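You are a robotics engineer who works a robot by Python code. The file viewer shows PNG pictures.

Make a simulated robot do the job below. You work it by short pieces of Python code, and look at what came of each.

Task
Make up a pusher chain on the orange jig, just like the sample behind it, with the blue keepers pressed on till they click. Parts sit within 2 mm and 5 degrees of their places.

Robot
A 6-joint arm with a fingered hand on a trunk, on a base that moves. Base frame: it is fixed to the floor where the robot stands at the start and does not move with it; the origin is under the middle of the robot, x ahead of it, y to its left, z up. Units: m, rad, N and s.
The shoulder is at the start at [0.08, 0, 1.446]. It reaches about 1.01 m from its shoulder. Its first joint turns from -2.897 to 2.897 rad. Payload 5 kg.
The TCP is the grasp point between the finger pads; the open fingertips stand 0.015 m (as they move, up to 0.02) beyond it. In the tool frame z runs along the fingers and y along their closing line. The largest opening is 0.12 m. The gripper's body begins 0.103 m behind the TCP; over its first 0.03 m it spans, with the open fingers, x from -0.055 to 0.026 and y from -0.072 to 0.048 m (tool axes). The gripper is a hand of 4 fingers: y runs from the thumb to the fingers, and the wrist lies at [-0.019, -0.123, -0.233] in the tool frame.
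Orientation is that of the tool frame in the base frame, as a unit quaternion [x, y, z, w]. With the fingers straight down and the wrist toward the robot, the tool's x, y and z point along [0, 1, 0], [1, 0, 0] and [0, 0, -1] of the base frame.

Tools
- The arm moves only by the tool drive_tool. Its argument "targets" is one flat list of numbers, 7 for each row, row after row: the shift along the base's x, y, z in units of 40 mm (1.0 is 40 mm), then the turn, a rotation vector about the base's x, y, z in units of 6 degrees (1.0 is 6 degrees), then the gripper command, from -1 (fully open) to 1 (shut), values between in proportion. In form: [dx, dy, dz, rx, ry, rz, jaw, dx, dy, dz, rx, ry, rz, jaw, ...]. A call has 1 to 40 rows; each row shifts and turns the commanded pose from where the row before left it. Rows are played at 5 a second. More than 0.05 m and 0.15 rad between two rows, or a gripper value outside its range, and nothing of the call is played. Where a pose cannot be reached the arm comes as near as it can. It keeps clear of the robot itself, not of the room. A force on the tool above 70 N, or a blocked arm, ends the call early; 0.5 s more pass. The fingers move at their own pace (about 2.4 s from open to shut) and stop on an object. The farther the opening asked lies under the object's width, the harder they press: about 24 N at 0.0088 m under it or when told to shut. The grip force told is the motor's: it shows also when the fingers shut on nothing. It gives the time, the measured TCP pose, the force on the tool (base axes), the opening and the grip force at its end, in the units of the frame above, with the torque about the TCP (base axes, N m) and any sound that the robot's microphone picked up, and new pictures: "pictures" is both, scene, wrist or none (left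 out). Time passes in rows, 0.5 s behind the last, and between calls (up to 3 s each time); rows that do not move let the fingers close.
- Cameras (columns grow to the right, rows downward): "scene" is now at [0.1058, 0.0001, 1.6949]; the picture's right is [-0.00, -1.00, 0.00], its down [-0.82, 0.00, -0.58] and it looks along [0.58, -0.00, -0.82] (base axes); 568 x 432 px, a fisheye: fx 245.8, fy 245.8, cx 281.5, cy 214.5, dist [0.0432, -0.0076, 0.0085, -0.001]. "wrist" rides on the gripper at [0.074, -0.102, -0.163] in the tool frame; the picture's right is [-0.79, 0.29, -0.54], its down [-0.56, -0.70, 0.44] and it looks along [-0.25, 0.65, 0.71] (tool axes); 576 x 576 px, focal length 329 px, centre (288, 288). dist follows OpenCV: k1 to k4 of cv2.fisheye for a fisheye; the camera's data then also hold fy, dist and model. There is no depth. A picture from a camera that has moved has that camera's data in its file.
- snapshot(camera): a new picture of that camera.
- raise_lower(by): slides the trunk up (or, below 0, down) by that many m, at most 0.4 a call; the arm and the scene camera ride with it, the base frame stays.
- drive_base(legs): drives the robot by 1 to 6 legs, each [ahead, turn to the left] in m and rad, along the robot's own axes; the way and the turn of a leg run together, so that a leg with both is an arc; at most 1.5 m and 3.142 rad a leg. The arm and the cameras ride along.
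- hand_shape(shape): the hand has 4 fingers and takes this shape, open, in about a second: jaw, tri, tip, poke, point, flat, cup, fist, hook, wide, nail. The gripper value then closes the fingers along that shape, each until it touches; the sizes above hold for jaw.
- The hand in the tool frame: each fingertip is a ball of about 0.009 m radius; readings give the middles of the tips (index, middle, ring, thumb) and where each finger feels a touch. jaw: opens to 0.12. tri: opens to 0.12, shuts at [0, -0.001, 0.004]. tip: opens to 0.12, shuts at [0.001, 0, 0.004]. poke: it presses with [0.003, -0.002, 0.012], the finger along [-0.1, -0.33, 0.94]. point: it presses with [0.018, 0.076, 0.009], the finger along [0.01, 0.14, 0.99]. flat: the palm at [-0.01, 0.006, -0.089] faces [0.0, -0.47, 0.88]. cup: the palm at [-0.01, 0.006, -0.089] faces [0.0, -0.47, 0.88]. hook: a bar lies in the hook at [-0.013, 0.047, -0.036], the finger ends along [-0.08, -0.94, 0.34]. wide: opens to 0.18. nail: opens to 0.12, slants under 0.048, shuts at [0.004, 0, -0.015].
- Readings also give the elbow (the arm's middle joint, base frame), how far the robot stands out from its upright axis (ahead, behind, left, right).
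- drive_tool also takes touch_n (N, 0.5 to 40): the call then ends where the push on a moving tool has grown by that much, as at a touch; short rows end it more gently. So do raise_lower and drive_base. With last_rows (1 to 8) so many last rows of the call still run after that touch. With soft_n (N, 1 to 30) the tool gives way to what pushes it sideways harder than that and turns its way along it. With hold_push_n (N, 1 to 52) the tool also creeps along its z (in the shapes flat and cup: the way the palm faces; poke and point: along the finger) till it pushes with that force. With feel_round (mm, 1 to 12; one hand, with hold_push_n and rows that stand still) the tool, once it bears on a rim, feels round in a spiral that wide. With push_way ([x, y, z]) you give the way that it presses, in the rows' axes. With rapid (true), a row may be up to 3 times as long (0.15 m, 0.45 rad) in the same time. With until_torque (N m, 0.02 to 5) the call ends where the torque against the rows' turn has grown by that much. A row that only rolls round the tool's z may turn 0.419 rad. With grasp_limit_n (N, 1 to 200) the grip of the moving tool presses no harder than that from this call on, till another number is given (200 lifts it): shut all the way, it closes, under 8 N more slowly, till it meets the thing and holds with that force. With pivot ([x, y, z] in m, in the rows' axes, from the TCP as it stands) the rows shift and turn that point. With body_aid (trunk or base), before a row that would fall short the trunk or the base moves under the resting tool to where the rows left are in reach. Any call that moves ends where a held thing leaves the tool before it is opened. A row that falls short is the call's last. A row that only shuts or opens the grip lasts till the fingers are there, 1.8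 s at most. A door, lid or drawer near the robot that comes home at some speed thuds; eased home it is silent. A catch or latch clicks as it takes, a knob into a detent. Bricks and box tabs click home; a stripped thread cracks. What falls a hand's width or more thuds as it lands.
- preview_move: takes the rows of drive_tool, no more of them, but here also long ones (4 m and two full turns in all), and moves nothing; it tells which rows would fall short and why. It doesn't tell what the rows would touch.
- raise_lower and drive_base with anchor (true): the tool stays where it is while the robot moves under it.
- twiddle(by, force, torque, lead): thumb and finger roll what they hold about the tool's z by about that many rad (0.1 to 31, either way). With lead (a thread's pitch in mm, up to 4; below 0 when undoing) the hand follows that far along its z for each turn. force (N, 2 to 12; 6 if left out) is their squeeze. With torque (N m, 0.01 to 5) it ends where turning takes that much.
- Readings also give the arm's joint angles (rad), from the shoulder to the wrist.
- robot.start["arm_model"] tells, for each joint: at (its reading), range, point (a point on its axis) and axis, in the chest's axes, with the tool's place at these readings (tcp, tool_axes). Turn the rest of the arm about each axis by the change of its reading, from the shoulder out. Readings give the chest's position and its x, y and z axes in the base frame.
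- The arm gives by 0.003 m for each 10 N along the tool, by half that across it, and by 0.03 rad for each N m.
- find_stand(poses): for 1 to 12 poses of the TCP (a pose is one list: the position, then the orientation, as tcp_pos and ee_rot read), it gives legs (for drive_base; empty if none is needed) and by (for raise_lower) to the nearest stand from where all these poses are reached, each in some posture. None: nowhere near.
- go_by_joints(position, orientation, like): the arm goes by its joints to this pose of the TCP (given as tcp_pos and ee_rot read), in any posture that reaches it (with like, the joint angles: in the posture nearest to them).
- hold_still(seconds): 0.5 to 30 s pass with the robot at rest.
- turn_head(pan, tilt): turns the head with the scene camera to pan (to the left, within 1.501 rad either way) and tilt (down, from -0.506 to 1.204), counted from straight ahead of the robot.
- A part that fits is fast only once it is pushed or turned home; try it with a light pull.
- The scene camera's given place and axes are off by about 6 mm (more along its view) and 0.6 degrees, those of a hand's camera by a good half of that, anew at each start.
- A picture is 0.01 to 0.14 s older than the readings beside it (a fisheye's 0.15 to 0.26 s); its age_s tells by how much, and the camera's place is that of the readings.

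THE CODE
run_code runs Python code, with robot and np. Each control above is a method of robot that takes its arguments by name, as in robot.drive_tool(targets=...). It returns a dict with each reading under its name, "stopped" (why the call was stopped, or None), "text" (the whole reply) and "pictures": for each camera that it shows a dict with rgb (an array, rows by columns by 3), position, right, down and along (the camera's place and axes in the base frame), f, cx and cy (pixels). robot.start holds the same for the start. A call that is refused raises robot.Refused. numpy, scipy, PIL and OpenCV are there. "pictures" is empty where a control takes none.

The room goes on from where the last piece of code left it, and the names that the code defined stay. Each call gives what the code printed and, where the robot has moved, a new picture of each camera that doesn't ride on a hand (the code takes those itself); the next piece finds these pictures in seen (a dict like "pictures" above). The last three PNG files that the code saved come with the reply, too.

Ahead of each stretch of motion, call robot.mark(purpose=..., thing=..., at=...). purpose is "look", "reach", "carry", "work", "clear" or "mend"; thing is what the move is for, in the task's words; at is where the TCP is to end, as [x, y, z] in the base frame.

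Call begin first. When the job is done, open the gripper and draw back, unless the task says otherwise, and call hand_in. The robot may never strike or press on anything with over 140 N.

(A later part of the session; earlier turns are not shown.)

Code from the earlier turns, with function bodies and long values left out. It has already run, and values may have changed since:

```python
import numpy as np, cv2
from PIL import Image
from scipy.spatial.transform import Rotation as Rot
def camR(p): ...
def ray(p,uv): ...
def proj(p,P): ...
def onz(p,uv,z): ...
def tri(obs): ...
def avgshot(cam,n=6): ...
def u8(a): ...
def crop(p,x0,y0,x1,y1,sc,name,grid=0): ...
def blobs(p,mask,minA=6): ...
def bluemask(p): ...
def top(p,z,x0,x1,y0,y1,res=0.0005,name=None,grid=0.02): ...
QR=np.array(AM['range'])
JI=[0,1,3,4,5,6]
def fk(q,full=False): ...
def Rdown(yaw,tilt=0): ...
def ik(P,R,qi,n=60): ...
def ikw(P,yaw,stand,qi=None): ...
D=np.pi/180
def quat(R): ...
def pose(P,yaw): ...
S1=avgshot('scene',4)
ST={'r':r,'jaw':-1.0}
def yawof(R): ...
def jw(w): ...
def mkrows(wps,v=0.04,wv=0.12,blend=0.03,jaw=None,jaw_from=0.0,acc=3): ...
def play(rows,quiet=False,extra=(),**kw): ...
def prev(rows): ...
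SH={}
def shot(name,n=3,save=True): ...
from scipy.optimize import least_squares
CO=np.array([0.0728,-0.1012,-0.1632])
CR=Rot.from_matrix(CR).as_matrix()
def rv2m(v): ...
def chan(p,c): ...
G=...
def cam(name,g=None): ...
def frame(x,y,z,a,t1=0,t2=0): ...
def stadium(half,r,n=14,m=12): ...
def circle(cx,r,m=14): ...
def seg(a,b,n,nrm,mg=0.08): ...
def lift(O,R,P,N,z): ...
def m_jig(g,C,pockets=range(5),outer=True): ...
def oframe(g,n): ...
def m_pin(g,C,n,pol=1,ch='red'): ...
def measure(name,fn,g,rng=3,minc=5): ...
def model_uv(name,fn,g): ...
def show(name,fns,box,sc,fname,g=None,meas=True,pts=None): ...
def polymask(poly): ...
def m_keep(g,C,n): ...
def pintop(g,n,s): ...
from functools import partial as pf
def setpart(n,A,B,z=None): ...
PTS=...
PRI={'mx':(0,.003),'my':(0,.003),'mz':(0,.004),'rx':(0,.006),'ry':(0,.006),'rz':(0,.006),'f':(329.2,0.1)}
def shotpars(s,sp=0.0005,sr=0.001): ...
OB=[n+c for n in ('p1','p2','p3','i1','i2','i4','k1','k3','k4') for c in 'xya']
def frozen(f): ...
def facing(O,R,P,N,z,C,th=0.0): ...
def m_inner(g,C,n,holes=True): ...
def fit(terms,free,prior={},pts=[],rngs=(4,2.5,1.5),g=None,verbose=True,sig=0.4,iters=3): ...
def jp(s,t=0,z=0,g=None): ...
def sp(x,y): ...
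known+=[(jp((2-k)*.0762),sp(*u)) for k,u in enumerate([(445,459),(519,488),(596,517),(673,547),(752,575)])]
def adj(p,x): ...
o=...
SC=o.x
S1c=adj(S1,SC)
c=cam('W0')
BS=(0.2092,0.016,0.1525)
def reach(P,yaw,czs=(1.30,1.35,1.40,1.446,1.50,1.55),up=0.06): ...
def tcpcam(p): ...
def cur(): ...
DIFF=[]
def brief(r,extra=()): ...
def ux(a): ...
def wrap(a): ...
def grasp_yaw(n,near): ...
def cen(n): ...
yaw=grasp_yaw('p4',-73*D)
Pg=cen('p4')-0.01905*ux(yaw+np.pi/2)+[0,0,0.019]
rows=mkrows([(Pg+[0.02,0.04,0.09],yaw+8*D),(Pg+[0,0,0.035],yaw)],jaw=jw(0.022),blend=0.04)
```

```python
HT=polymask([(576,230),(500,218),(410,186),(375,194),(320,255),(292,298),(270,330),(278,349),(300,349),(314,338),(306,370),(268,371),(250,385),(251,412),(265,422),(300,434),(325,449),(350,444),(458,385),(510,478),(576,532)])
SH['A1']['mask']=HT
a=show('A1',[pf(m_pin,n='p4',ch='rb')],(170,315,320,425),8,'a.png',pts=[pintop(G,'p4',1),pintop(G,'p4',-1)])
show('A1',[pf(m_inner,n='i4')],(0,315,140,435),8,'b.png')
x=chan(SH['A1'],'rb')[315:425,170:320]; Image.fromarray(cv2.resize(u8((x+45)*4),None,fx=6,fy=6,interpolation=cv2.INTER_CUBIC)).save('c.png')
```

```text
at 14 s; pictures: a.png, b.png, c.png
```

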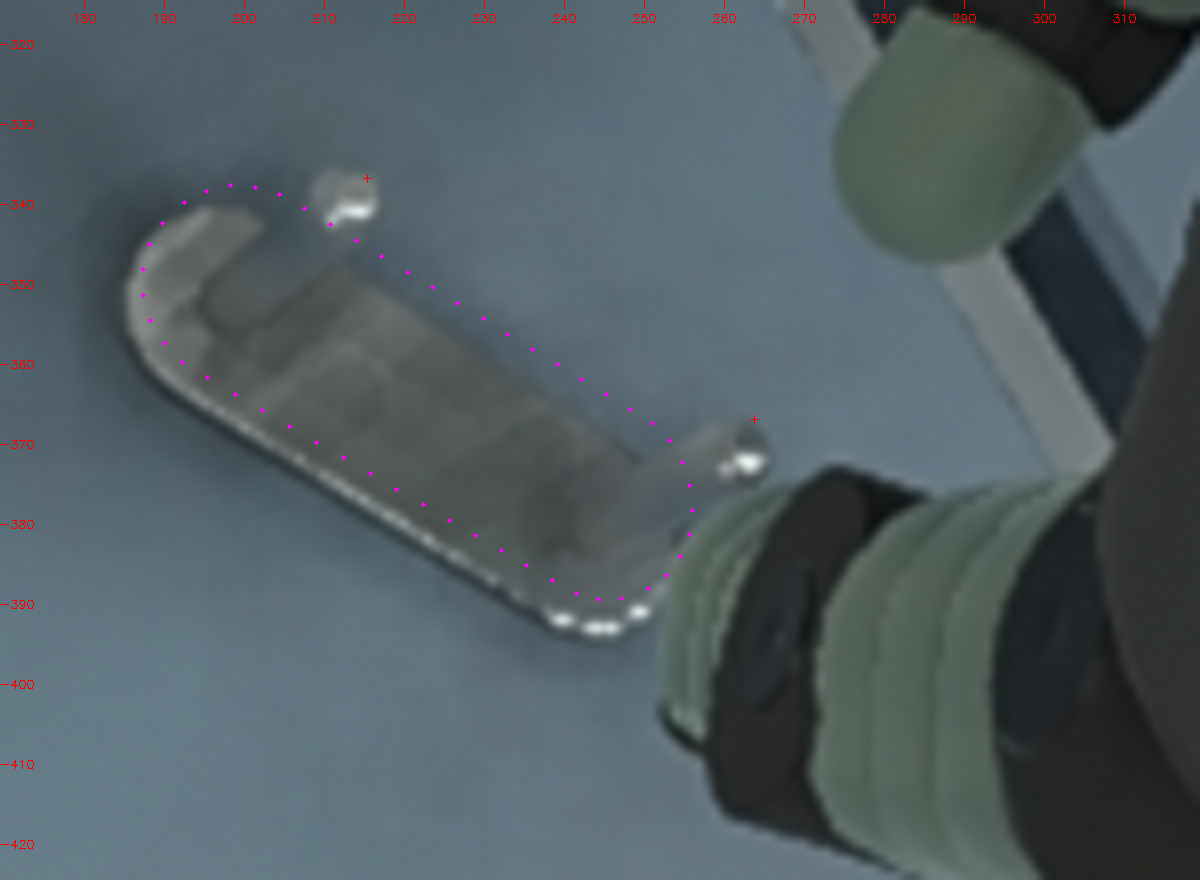

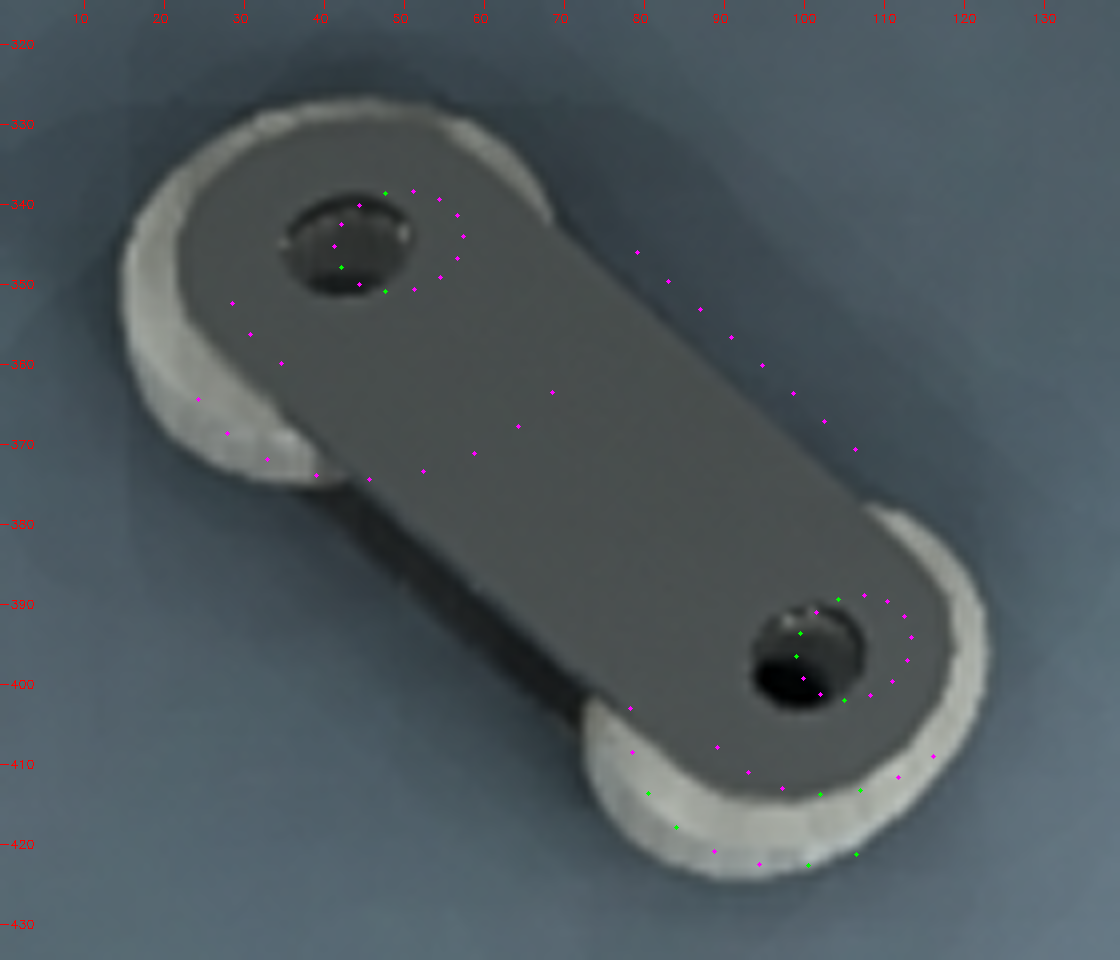

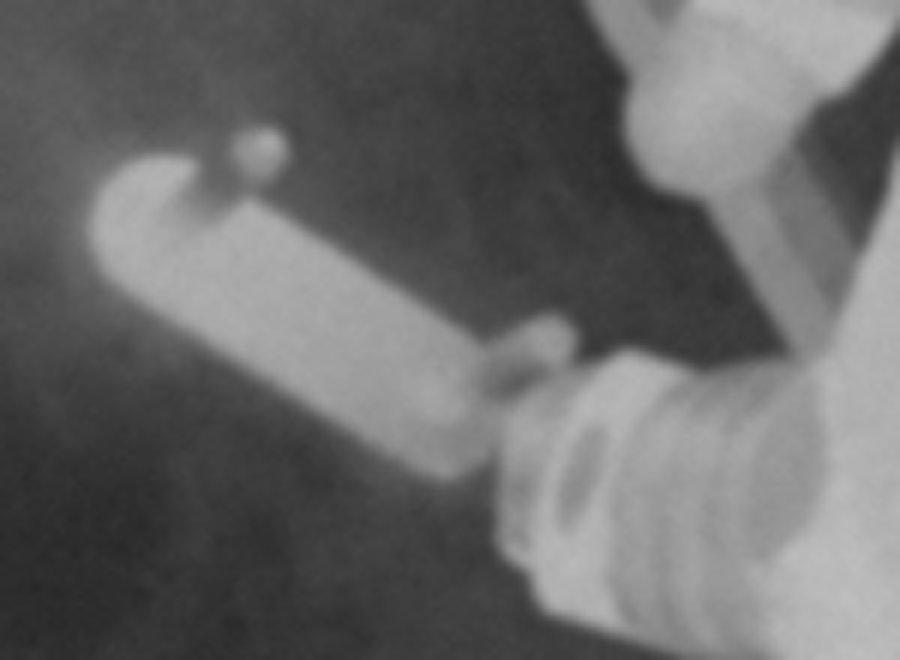

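```python
def m_inner(g,C,n,holes=True):
    O,R=oframe(g,n); h=g['pitch']/2; P,N=stadium(h,g['W']/2); f=facing(O,R,P,N,g['HI'],C); f2=facing(O,R,P,N,g['HI'],C,-0.5)
    end=frozen(lambda:np.abs(P[:,0])>h*0.85); mid=frozen(lambda:np.abs(P[:,0])<h*0.55); out=[]
    k=end&f2; out.append(lift(O,R,P[k],N[k],g['HI']-g['T']*f[k])+('gray',-1))
    k=(~f)&mid
    if k.any(): out.append(lift(O,R,P[k],N[k],g['HI'])+('red',1))
    for s in (-1,1):
        if holes:
            P,N=circle(s*h,g['RH']); out.append(lift(O,R,P,N,g['HI'])+('gray',-1))
        P,N=circle(s*h,g['RR'],28); f=facing(O,R,P,N,0.003,C); k=(N[:,0]*s>-0.45)
        out.append(lift(O,R,P[k],N[k],np.where(f,g['T']+g['RG'],g['HI']-g['T']-g['RG'])[k])+('red',1))
    return out
G['RG']=0.0007
def hole(g,n,s):
    O,R=oframe(g,n); return O+R@[s*g['pitch']/2,0,g['HI']]
def tipX(g,sname,i):
    p=SH[sname]; P,R=tcpcam(p); d=np.array([g.get(sname+'_%d'%k,0.) for k in range(6)])
    X=P+R@p['tips'][i]; return p['position']+d[:3]+rv2m(d[3:])@(X-p['position'])
SH['W0']['tips']=np.array(robot.start['fingertips'])
PTS2=[('A1',pf(hole,n='i4',s=-1),(42.6,345.1),.5),('A1',pf(hole,n='i4',s=1),(100.4,396.3),.5),('L2',pf(hole,n='i4',s=-1),(453.3,526),.5),('L2',pf(hole,n='i4',s=1),(462,571),.7),
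 ('A1',pf(pintop,n='p4',s=1),(212.8,339),.7),('A1',pf(pintop,n='p4',s=-1),(262.5,370),.7),('W0',pf(pintop,n='p4',s=1),(537.3,539.7),.7),('W0',pf(pintop,n='p4',s=-1),(544,562.3),.7),
 ('A1',pf(tipX,sname='A1',i=0),(287.3,333.6),.8),('L1',pf(tipX,sname='L1',i=0),(304.5,314),1.),('L1',pf(tipX,sname='L1',i=3),(282,388),1.5),('W0',pf(tipX,sname='W0',i=0),(300,276),1.)]
TERMS=[('L1',m_jig),('L2',m_jig),('W0',m_jig),('L1',pf(m_pin,n='p2')),('W0',pf(m_pin,n='p2')),('L1',pf(m_pin,n='p1')),('L1',pf(m_pin,n='p3')),
 ('L1',pf(m_inner,n='i2')),('L1',pf(m_inner,n='i1')),('W0',pf(m_inner,n='i2',holes=False)),('L2',pf(m_inner,n='i4')),('L2',pf(m_keep,n='k1')),('W0',pf(m_keep,n='k3')),('W0',pf(m_keep,n='k4'))]
OB+=['p4x','p4y','p4a']; MOUNT=['mx','my','mz','rx','ry','rz']
SP=sum([shotpars(s,0.0003,0.0005) for s in ('L1','L2','W0','A1')],[])
fit(TERMS,OB+MOUNT+['zb','jx','jy','ja','jz']+SP,PRI,PTS+PTS2,rngs=(3,2),verbose=False)
TERMS+=[('A1',pf(m_inner,n='i4')),('A1',pf(m_pin,n='p4'))]
fit(TERMS,OB+MOUNT+['pitch','zb','jx','jy','ja','jz','PL','PW','PD','JW','JL','W','HP','HI','RR','RH','RG','HK','WK']+SP,PRI,PTS+PTS2,rngs=(3,2,1.5))
a=show('A1',[pf(m_pin,n='p4')],(170,315,320,425),8,'a.png',pts=[pintop(G,'p4',1),pintop(G,'p4',-1),tipX(G,'A1',0),tipX(G,'A1',3)])
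show('A1',[pf(m_inner,n='i4')],(0,315,140,435),6,'b.png');
```

```text
L1 n162 0.18 | L2 n98 0.26 | W0 n213 0.28 | L1 n51 0.32 | W0 n47 0.25 | L1 n50 0.18 | L1 n36 0.21 | L1 n76 0.17 | L1 n75 0.20 | W0 n53 0.46 | L2 n41 0.27 | L2 n51 0.32 | W0 n52 0.26 | W0 n52 0.52 | A1 n87 0.21 | A1 n34 0.26
pts [('A1', [-0.5, 0.8]), ('L1', [0.9, -0.2])]
p1x 986.93+-1.32, p1y 298.75+-0.96, p1a -97.31+-1.06 deg, p2x 705.71+-0.93, p2y 393.18+-0.60, p2a -97.35+-0.37 deg, p3x 631.37+-0.85, p3y 327.49+-0.55, p3a 2.03+-0.59 deg, i1x 897.64+-1.14, i1y 340.25+-0.78, i1a -140.09+-0.58 deg, i2x 799.91+-1.06, i2y 434.27+-0.66, i2a -33.44+-0.36 deg, i4x 701.51+-0.40, i4y -302.63+-0.90, i4a -176.28+-0.18 deg, k1x 1028.20+-1.37, k1y 176.15+-0.97, k1a -156.44+-0.59 deg, k3x 628.13+-0.99, k3y 482.45+-0.68, k3a -97.99+-0.89 deg, k4x 600.27+-0.75, k4y 104.55+-0.95, k4a -41.09+-1.15 deg, p4x 646.53+-0.44, p4y -372.04+-0.94, p4a 15.98+-0.47 deg, mx -0.34+-0.40, my -0.03+-0.43, mz 4.01+-1.22, rx -1.11+-1.37, ry 0.97+-1.38, rz -0.44+-1.32, pitch 38.17+-0.07, zb 849.88+-1.23, jx 688.82+-0.56, jy 38.21+-0.63, ja 75.17+-0.08 deg, jz 872.46+-1.22, PL 56.76+-0.25, PW 18.14+-0.12, PD 1.60+-0.31, JW 70.42+-0.22, JL 480.98+-0.72, W 17.13+-0.10, HP 29.36+-0.47, HI 18.65+-0.43, RR 11.02+-0.10, RH 3.32+-0.07, RG 0.64+-0.42, HK 8.01+-0.75, WK 16.82+-0.35, L1_0 0.15+-0.25, L1_1 0.23+-0.25, L1_2 0.11+-0.26, L1_3 0.25+-0.44, L1_4 -0.21+-0.47, L1_5 -0.11+-0.44, L2_0 -0.05+-0.26, L2_1 -0.04+-0.27, L2_2 -0.12+-0.27, L2_3 0.03+-0.47, L2_4 0.07+-0.48, L2_5 0.22+-0.46, W0_0 -0.06+-0.28, W0_1 -0.17+-0.28, W0_2 -0.03+-0.29, W0_3 -0.33+-0.45, W0_4 0.14+-0.47, W0_5 -0.13+-0.42, A1_0 -0.04+-0.29, A1_1 -0.02+-0.29, A1_2 0.05+-0.28, A1_3 -0.04+-0.50, A1_4 -0.04+-0.50, A1_5 0.01+-0.50
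at 14 s; pictures: a.png, b.png
```

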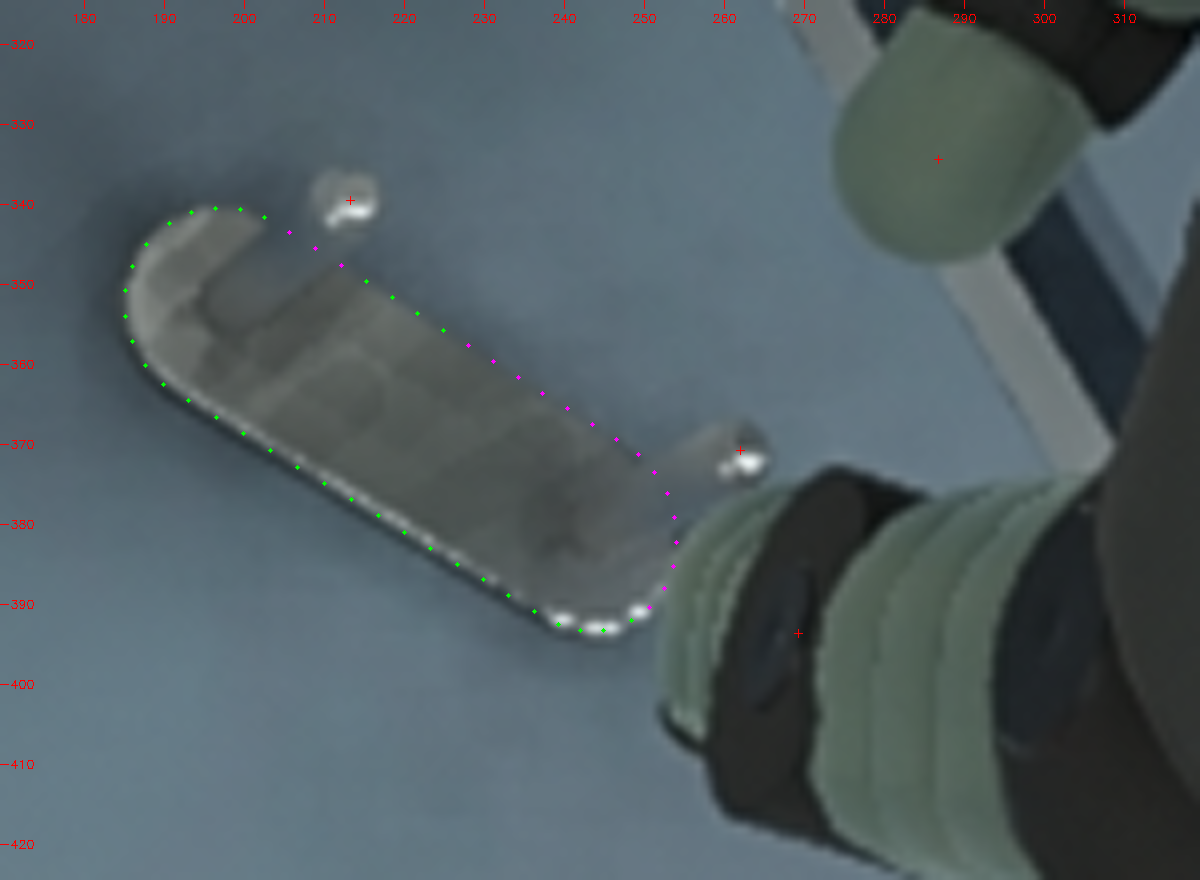

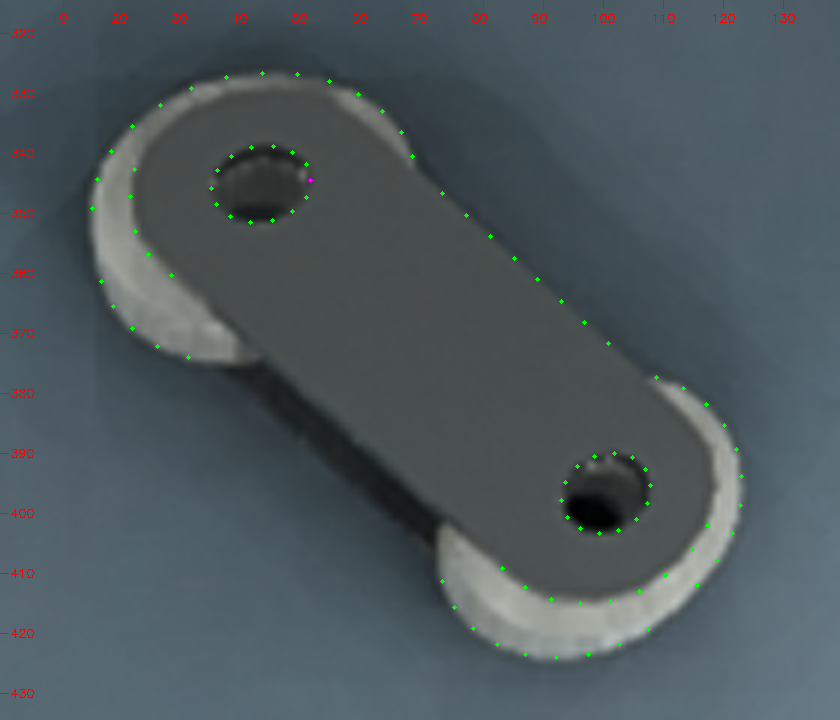

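```python
G['pitch']=0.0381
def pin_grasp(n,near):
    yaw=grasp_yaw(n,near); R=Rdown(yaw)
    return cen(n)-0.01905*ux(yaw+np.pi/2)+[0,0,0.015]-R@[0.001,-0.0003,0.0045],yaw
Pg,yaw=pin_grasp('p4',-73*D); print(Pg,yaw/D)
robot.mark(purpose='reach',thing='pin link',at=Pg.tolist())
rows=mkrows([(Pg,yaw)],v=0.014,jaw=jw(0.016),acc=2)+[[0]*6+[1.0]]
r=play(rows,extra=('fingertips',),grasp_limit_n=15)
p=shot('A2',save=False); p['mask']=HT
show('A2',[pf(m_pin,n='p4')],(170,290,330,425),7,'a.png',pts=[pintop(G,'p4',1),pintop(G,'p4',-1),tipX(G,'A2',0),tipX(G,'A2',3)]);
```

```text
[ 0.6273 -0.3779  0.8694] -74.02378097252148
t 17.2 tcp [ 0.6288 -0.3766  0.8698] yaw -73.64 z_t [ 0.003 -0.   ] F [0.9, 0.0, 0.1] w 0.0046 gf 7.2 stop: None
    fingertips: [[0.0029, 0.0092, 0.0049], [-0.0111, -0.0041, -0.0645], [-0.0332, -0.0084, -0.0717], [-0.0005, -0.0093, 0.0019]]
    touch: [[-0.0003, 0.0042, 0.0039], -, -, [-0.0009, -0.0018, 0.0026]]
at 17 s; pictures: scene, a.png
```

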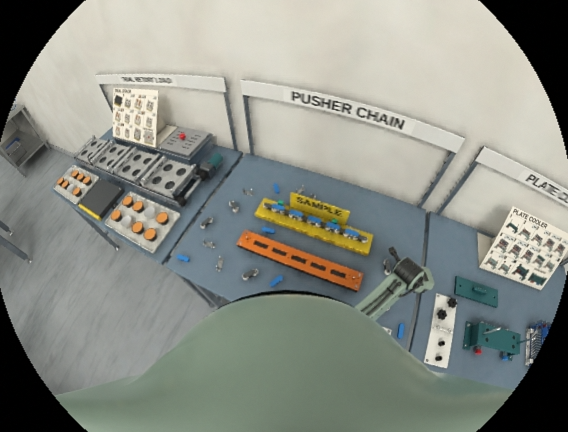

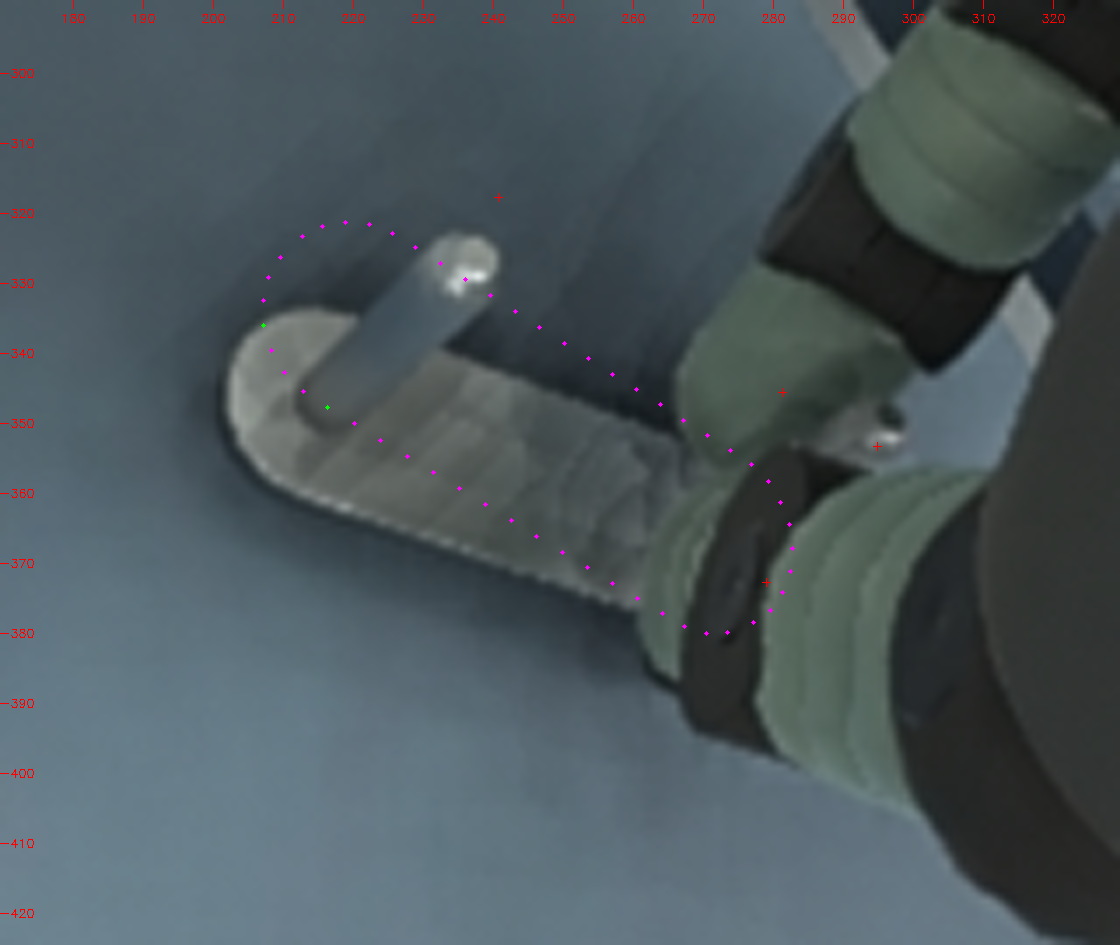

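```python
HC=polymask([(576,230),(500,218),(410,186),(375,194),(320,255),(288,303),(275,326),(263,342),(265,358),(258,372),(259,389),(266,398),(300,412),(325,430),(355,430),(458,385),(510,478),(576,532)])
SH['A2']['mask']=HC
def tapex(g,n,s,z):
    O,R=oframe(g,n); return O+R@[s*g['pitch']/2,0,z]
def pin_sil(g,C,n,s,z0=0.008,z1=0.024,m=8,ch='gray',pol=0):
    O,R=oframe(g,n); ax=R[:,2]; X=O+R@[s*g['pitch']/2,0,0]+np.linspace(z0,z1,m)[:,None]*ax
    w=np.cross(ax,X[0]-C); w/=np.linalg.norm(w)
    return [(X+k*w*g['RP'],np.tile(np.r_[k*w,ax],(m,1)),ch,pol) for k in (-1,1)]
def tip_sil(g,C,n,s,m=9,pol=1,ch='red'):
    """outline of a pin's rounded tip"""
    O,R=oframe(g,n); ax=R[:,2]; X=O+R@[s*g['pitch']/2,0,g['HT']]; v=X-C; v/=np.linalg.norm(v)
    w=np.cross(ax,v); w/=np.linalg.norm(w); u=np.cross(v,w); t=np.linspace(-1.5,1.5,m)
    N=np.cos(t)[:,None]*u+np.sin(t)[:,None]*w
    return [(X+N*g['RT'],np.c_[N,np.cross(N,v)],ch,pol)]
G.update(HT=0.0285,RT=0.0026)
c=cam('A2'); setpart('p4',onz(c,(295.5,350),.8793),onz(c,(235.5,327.3),.8793))
f_=lambda g,C:m_pin(g,C,'p4')+pin_sil(g,C,'p4',1)+tip_sil(g,C,'p4',1)
fit([('A2',f_)],['p4x','p4y','p4a','HT','RT','RP'],PRI,rngs=(3,2,1.5))
g=dict(G); g['p4z']=G['zb']; fit([('A2',f_)],['p4x','p4y','p4a','p4r','p4p','p4z'],{'p4z':(G['zb'],0.0005)},g=g,rngs=(2,1.5))
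show('A2',[f_],(170,290,330,425),7,'a.png',pts=[pintop(G,'p4',1),pintop(G,'p4',-1)])
P,R=cur(); print('held pin in tool',R.inv().apply(tapex(G,'p4',-1,0.015)-P))
print(np.array(DIFF))
```

```text
A2 n43 0.53
p4x 645.03+-0.18, p4y -367.59+-0.17, p4a 26.77+-0.78 deg, HT 29.07+-1.14, RT 3.63+-0.46, RP 2.99+-0.17
A2 n48 0.27
p4x 644.32+-0.24, p4y -368.05+-0.30, p4a 27.25+-0.76 deg, p4r 1.49+-0.72 deg, p4p 2.15+-0.73 deg, p4z 849.72+-0.49
held pin in tool [-0.0007 -0.0006  0.0049]
[[ 0.0017 -0.0001  0.0001  0.0008 -0.0014 -0.0061]
 [-0.0007  0.0018 -0.001  -0.0012  0.0009 -0.0014]]
at 17 s; pictures: a.png
```

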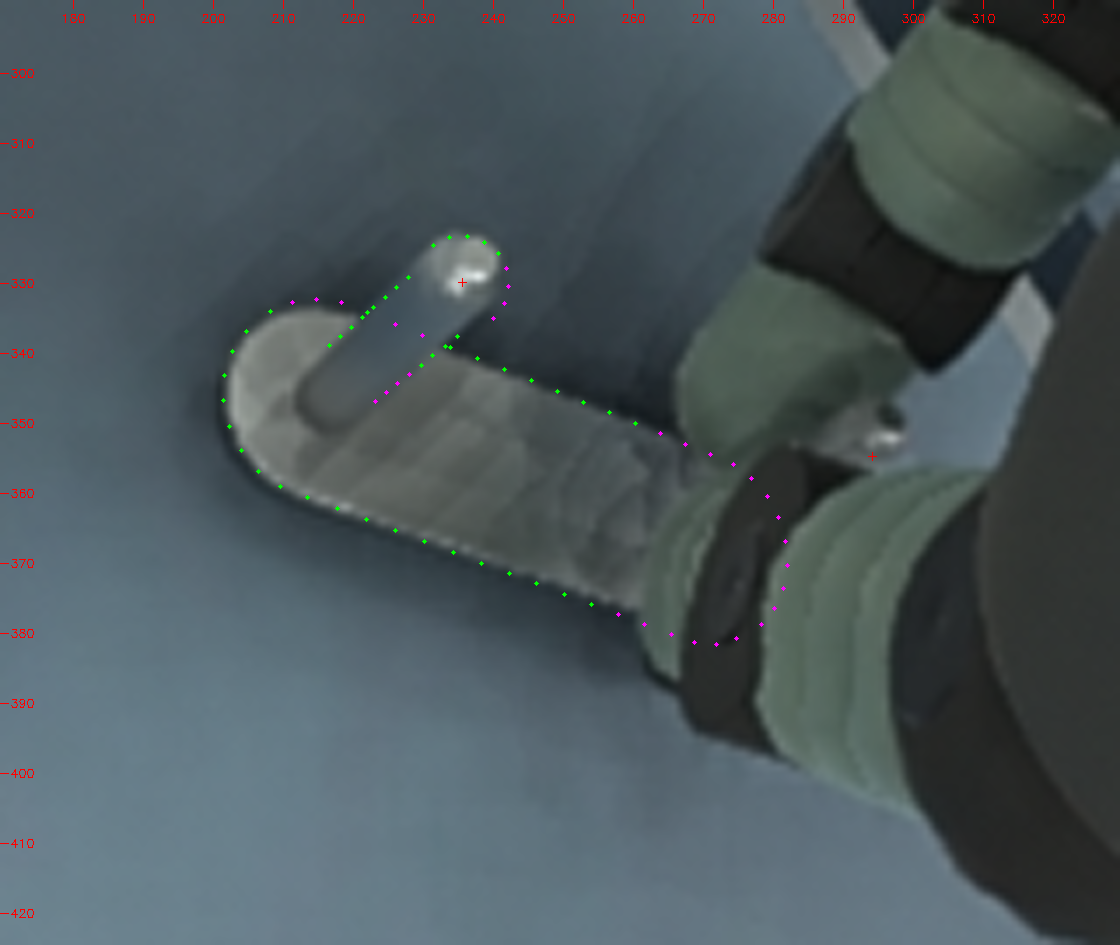

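```python
G.update(RP=0.003,HP=0.0302)
g=dict(G); g.update(p4x=0.64653,p4y=-0.37204,p4a=15.98*D)
fit([('A1',pf(m_pin,n='p4'))],['p4x','p4y','p4a','HP'],{},[('A1',pf(pintop,n='p4',s=1),(213.7,338.3),.4),('A1',pf(pintop,n='p4',s=-1),(263.2,369.5),.4)],g=g,rngs=(1.5,))
G['HP']=g['HP']
f_=lambda g,C:m_pin(g,C,'p4')+pin_sil(g,C,'p4',1)
G['p4z']=G['zb']
fit([('A2',f_)],['p4x','p4y','p4a','p4r','p4p','p4z'],{'p4z':(G['zb']+0.0005,0.001)},[('A2',pf(pintop,n='p4',s=1),(237,326.5),.4),('A2',pf(pintop,n='p4',s=-1),(296,350),.6)],rngs=(2,1.5))
show('A2',[f_],(170,290,330,425),7,'a.png',pts=[pintop(G,'p4',1),pintop(G,'p4',-1)])
P,R=cur(); print('held pin in tool',R.inv().apply(tapex(G,'p4',-1,0.015)-P))
```

```text
A1 n34 0.29
p4x 646.73+-0.15, p4y -371.97+-0.14, p4a 16.17+-0.40 deg, HP 31.19+-0.42
A2 n43 0.15
p4x 644.41+-0.22, p4y -367.93+-0.41, p4a 27.78+-0.54 deg, p4r 3.44+-0.46 deg, p4p 1.35+-0.59 deg, p4z 849.73+-0.74
held pin in tool [-0.0008  0.0007  0.0047]
at 17 s; pictures: a.png
```

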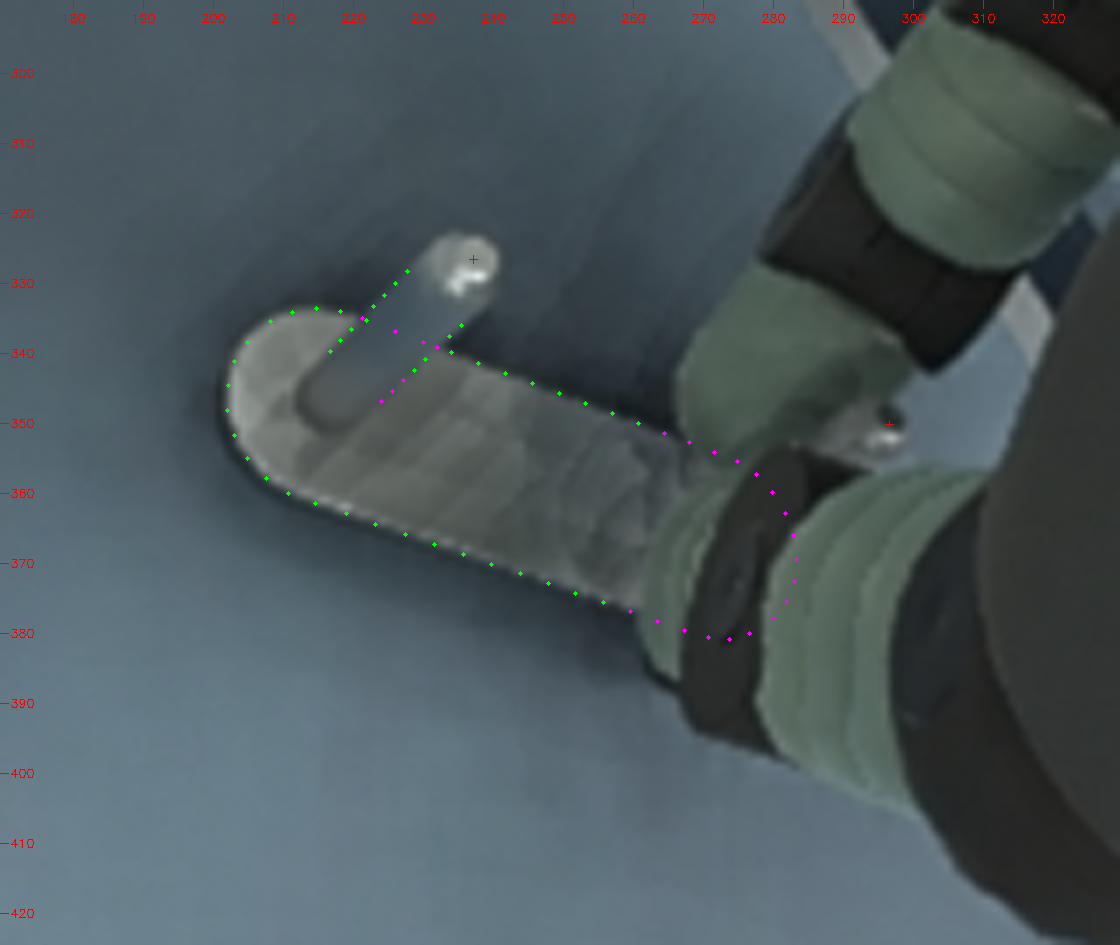

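```python
HELD={}
def set_held(n,sname=None):
    O,R=oframe(G,n); P,Rt=cur(); Rt=Rt.as_matrix()
    if sname:
        d=np.array([G.get(sname+'_%d'%k,0.) for k in range(6)]); c=SH[sname]['position']; P=c+d[:3]+rv2m(d[3:])@(P-c); Rt=rv2m(d[3:])@Rt
    HELD.update(n=n,t=Rt.T@(O-P),R=Rt.T@R)
def tcp_for(X,a,Rp=None):
    Rp=frame(0,0,0,a)[1] if Rp is None else Rp; Rt=Rp@HELD['R'].T
    return np.array(X)-Rt@HELD['t'],Rot.from_matrix(Rt)
def put_held(g=None):
    """write the held part's pose, as the hand now stands, into the model"""
    g=G if g is None else g; n=HELD['n']; P,Rt=cur(); Rt=Rt.as_matrix(); O=P+Rt@HELD['t']; R=Rt@HELD['R']
    a=np.arctan2(R[1,0],R[0,0])
    for i in range(3):
        v=cv2.Rodrigues(frame(0,0,0,a)[1].T@R)[0].ravel(); a+=v[2]
    g.update({n+'x':O[0],n+'y':O[1],n+'z':O[2],n+'a':a,n+'r':v[0],n+'p':v[1]})
UP=np.array([0,0,1.])
set_held('p4')
Pt,Rt=tcp_for(jp(-0.1524,0,0.005),G['ja']); P,R=cur()
robot.mark(purpose='carry',thing='pin link',at=(Pt-0.007*UP).tolist())
rows=mkrows([(P+0.06*UP,R),(Pt+0.045*UP,Rt),(Pt,Rt)],v=0.035,blend=0.035)
r=play(rows,extra=('fingertips',)); print(Pt,yawof(Rt)/D,Rt.as_matrix()[:2,2])
p=shot('A3'); p['mask']=HC; put_held()
show('A3',[f_,m_jig],(130,270,330,425),6,'a.png',pts=[pintop(G,'p4',1),pintop(G,'p4',-1)]);
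```

```text
t 20.3 tcp [ 0.6422 -0.1267  0.8993] yaw -26.75 z_t [0.064 0.01 ] F [-0.1, -0.3, -0.2] w 0.0031 gf 6.3 stop: None
    fingertips: [[0.0029, 0.0089, 0.0048], [-0.0118, -0.0024, -0.0686], [-0.0333, -0.0055, -0.0776], [0.0017, -0.0095, 0.0027]]
    touch: [[0.0003, 0.0037, 0.0049], -, -, [0.0002, -0.0026, 0.0028]]
[ 0.6444 -0.1266  0.8971] -26.245899419197386 [0.0664 0.0093]
at 20 s; pictures: scene, w.png, a.png
```

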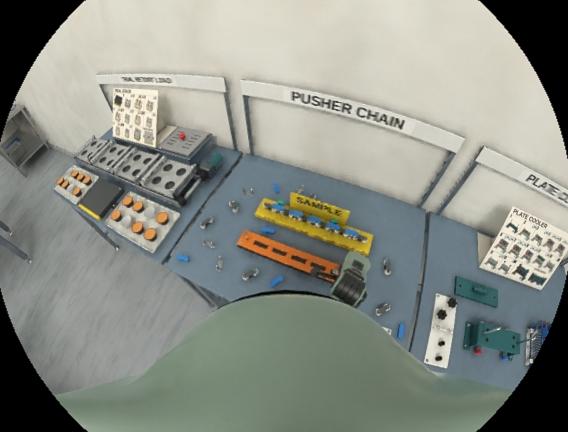

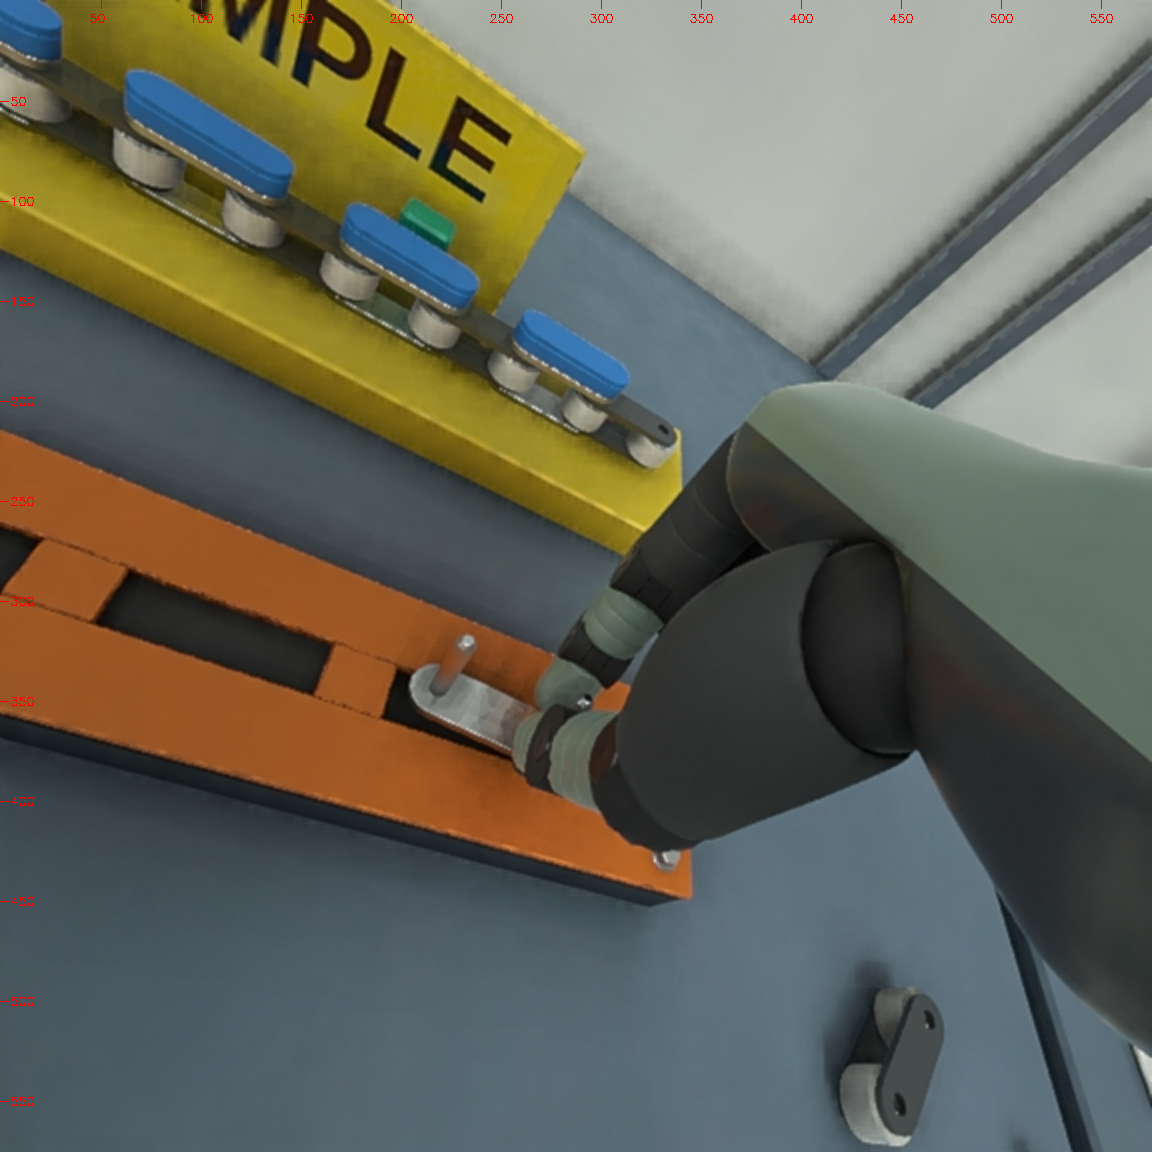

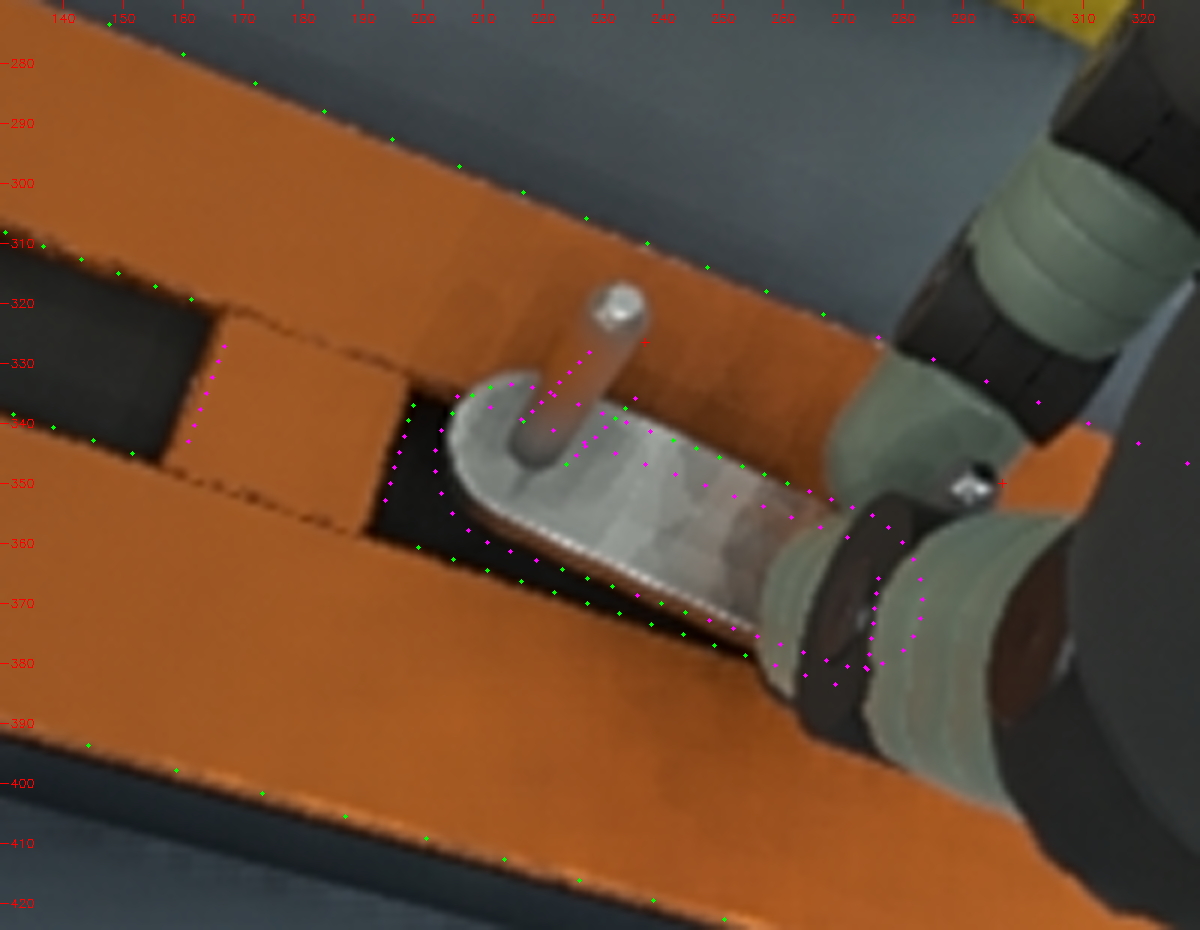

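```python
p=robot.snapshot(camera='wrist'); print(tcpcam(p['pictures']['wrist'])[0], np.abs(p['pictures']['wrist']['rgb']-SH['A3']['rgb'])[300:390,200:300].mean())
def jigmask(sname,extra):
    def f(g,C): return m_jig(g,C,**extra)
    return f
mj3=pf(m_jig,pockets=[2,3])
def m_pocket_left(g,C,k):
    O,R=frame(g['jx'],g['jy'],g['jz'],g['ja']); c=(2-k)*2*g['pitch']; a,b=g['PL']/2,g['PW']/2; out=[]
    for P,N in (seg((c-a*0.2,-b),(c+a,-b),8,(0,1)),seg((c+a,-b),(c+a,b),7,(-1,0),.2)): 
        f=facing(O,R,P,N,0,C); out.append(lift(O,R,P,N,-g['PD']*f)+('red',1))
    return out
def m_jig(g,C,pockets=range(5),outer=True):
    O,R=frame(g['jx'],g['jy'],g['jz'],g['ja']); out=[]
    for k in pockets:
        c=(2-k)*2*g['pitch']; a,b=g['PL']/2,g['PW']/2
        for P,N in (seg((c-a,b),(c+a,b),14,(0,-1)),seg((c-a,-b),(c+a,-b),14,(0,1)),seg((c-a,-b),(c-a,b),7,(1,0),.2),seg((c+a,-b),(c+a,b),7,(-1,0),.2)):
            f=facing(O,R,P,N,0,C); out.append(lift(O,R,P,N,-g['PD']*f)+('red',1))
    if outer:
        a,b=g['JL']/2,g['JW']/2
        for P,N in (seg((-a,b),(a,b),60,(0,1),.02),seg((-a,-b),(a,-b),60,(0,-1),.02),seg((-a,-b),(-a,b),12,(-1,0)),seg((a,-b),(a,b),12,(1,0))):
            f=facing(O,R,P,N,0,C); out.append(lift(O,R,P,N,-g['PD']*f)+('red',1))
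    return out
TERMS[:3]=[('L1',m_jig),('L2',m_jig),('W0',m_jig)]
TERMS+=[('A3',pf(m_jig,pockets=[2,3])),('A3',pf(m_inner,n='i4'))]
TERMS=[t for t in TERMS if not (t[0]=='A1' and t[1].func is m_pin)]
PTS2=[q for q in PTS2 if q[1].keywords.get('n')!='p4']
OB=[k for k in OB if not k.startswith('p4')]
SP+=shotpars('A3',0.0003,0.0005)
G['HP0']=0.0293
PTS=[(s,(lambda g,f=f:tapex(g,f.keywords['n'],f.keywords['s'],g['HP0'])),uv,sd) for s,f,uv,sd in PTS]
fit(TERMS,OB+MOUNT+['pitch','zb','jx','jy','ja','jz','PL','PW','PD','JW','JL','W','HI','RR','RH','RG']+SP,PRI,PTS+PTS2,rngs=(3,2,1.5))
show('A3',[pf(m_jig,pockets=[2,3,4])],(0,200,360,460),3.5,'b.png')
crop(SH['A3'],195,305,305,390,11,'a.png',5);
```

```text
[ 0.6422 -0.1267  0.8993] 2.2894568
L1 n162 0.20 | L2 n98 0.24 | W0 n212 0.24 | L1 n51 0.27 | W0 n47 0.26 | L1 n49 0.15 | L1 n36 0.25 | L1 n76 0.18 | L1 n75 0.21 | W0 n53 0.49 | L2 n42 0.23 | L2 n51 0.35 | W0 n52 0.26 | W0 n52 0.51 | A1 n87 0.23 | A3 n96 0.21 | A3 n0 -1.00
pts [('A1', [-0.7, 0.8]), ('L1', [0.9, 0.6])]
p1x 988.29+-1.23, p1y 297.61+-0.87, p1a -97.34+-1.08 deg, p2x 706.89+-0.84, p2y 392.55+-0.55, p2a -97.41+-0.36 deg, p3x 632.41+-0.77, p3y 326.89+-0.51, p3a 1.96+-0.60 deg, i1x 899.03+-1.04, i1y 339.28+-0.70, i1a -140.17+-0.57 deg, i2x 801.30+-0.95, i2y 433.56+-0.60, i2a -33.51+-0.36 deg, i4x 701.45+-0.39, i4y -303.84+-0.78, i4a -176.33+-0.18 deg, k1x 1029.36+-1.22, k1y 175.53+-0.86, k1a -156.52+-0.59 deg, k3x 629.42+-0.89, k3y 481.88+-0.63, k3a -98.03+-0.88 deg, k4x 601.20+-0.72, k4y 103.75+-0.83, k4a -41.11+-1.14 deg, mx -0.40+-0.39, my -0.02+-0.41, mz 5.75+-1.01, rx -1.93+-1.22, ry 1.63+-1.31, rz 0.38+-1.18, pitch 38.10+-0.06, zb 848.24+-1.05, jx 689.37+-0.53, jy 38.20+-0.54, ja 75.08+-0.07 deg, jz 871.84+-0.94, PL 56.60+-0.19, PW 18.19+-0.11, PD 1.60+-0.26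, JW 70.24+-0.17, JL 480.04+-0.60, W 17.22+-0.10, HI 18.53+-0.43, RR 11.05+-0.10, RH 3.33+-0.07, RG 0.49+-0.42, L1_0 0.20+-0.24, L1_1 0.21+-0.25, L1_2 0.12+-0.25, L1_3 0.24+-0.44, L1_4 -0.25+-0.47, L1_5 -0.22+-0.44, L2_0 -0.33+-0.22, L2_1 0.36+-0.23, L2_2 -0.01+-0.27, L2_3 0.16+-0.46, L2_4 0.29+-0.47, L2_5 -0.01+-0.45, W0_0 0.05+-0.28, W0_1 -0.11+-0.27, W0_2 -0.07+-0.29, W0_3 -0.18+-0.44, W0_4 0.05+-0.47, W0_5 0.30+-0.42, A1_0 -0.02+-0.29, A1_1 0.06+-0.29, A1_2 -0.00+-0.28, A1_3 0.01+-0.50, A1_4 -0.00+-0.50, A1_5 0.01+-0.50, A3_0 0.12+-0.25, A3_1 -0.51+-0.24, A3_2 -0.03+-0.27, A3_3 -0.26+-0.48, A3_4 -0.07+-0.49, A3_5 -0.12+-0.47
at 20 s; pictures: b.png, a.png
```

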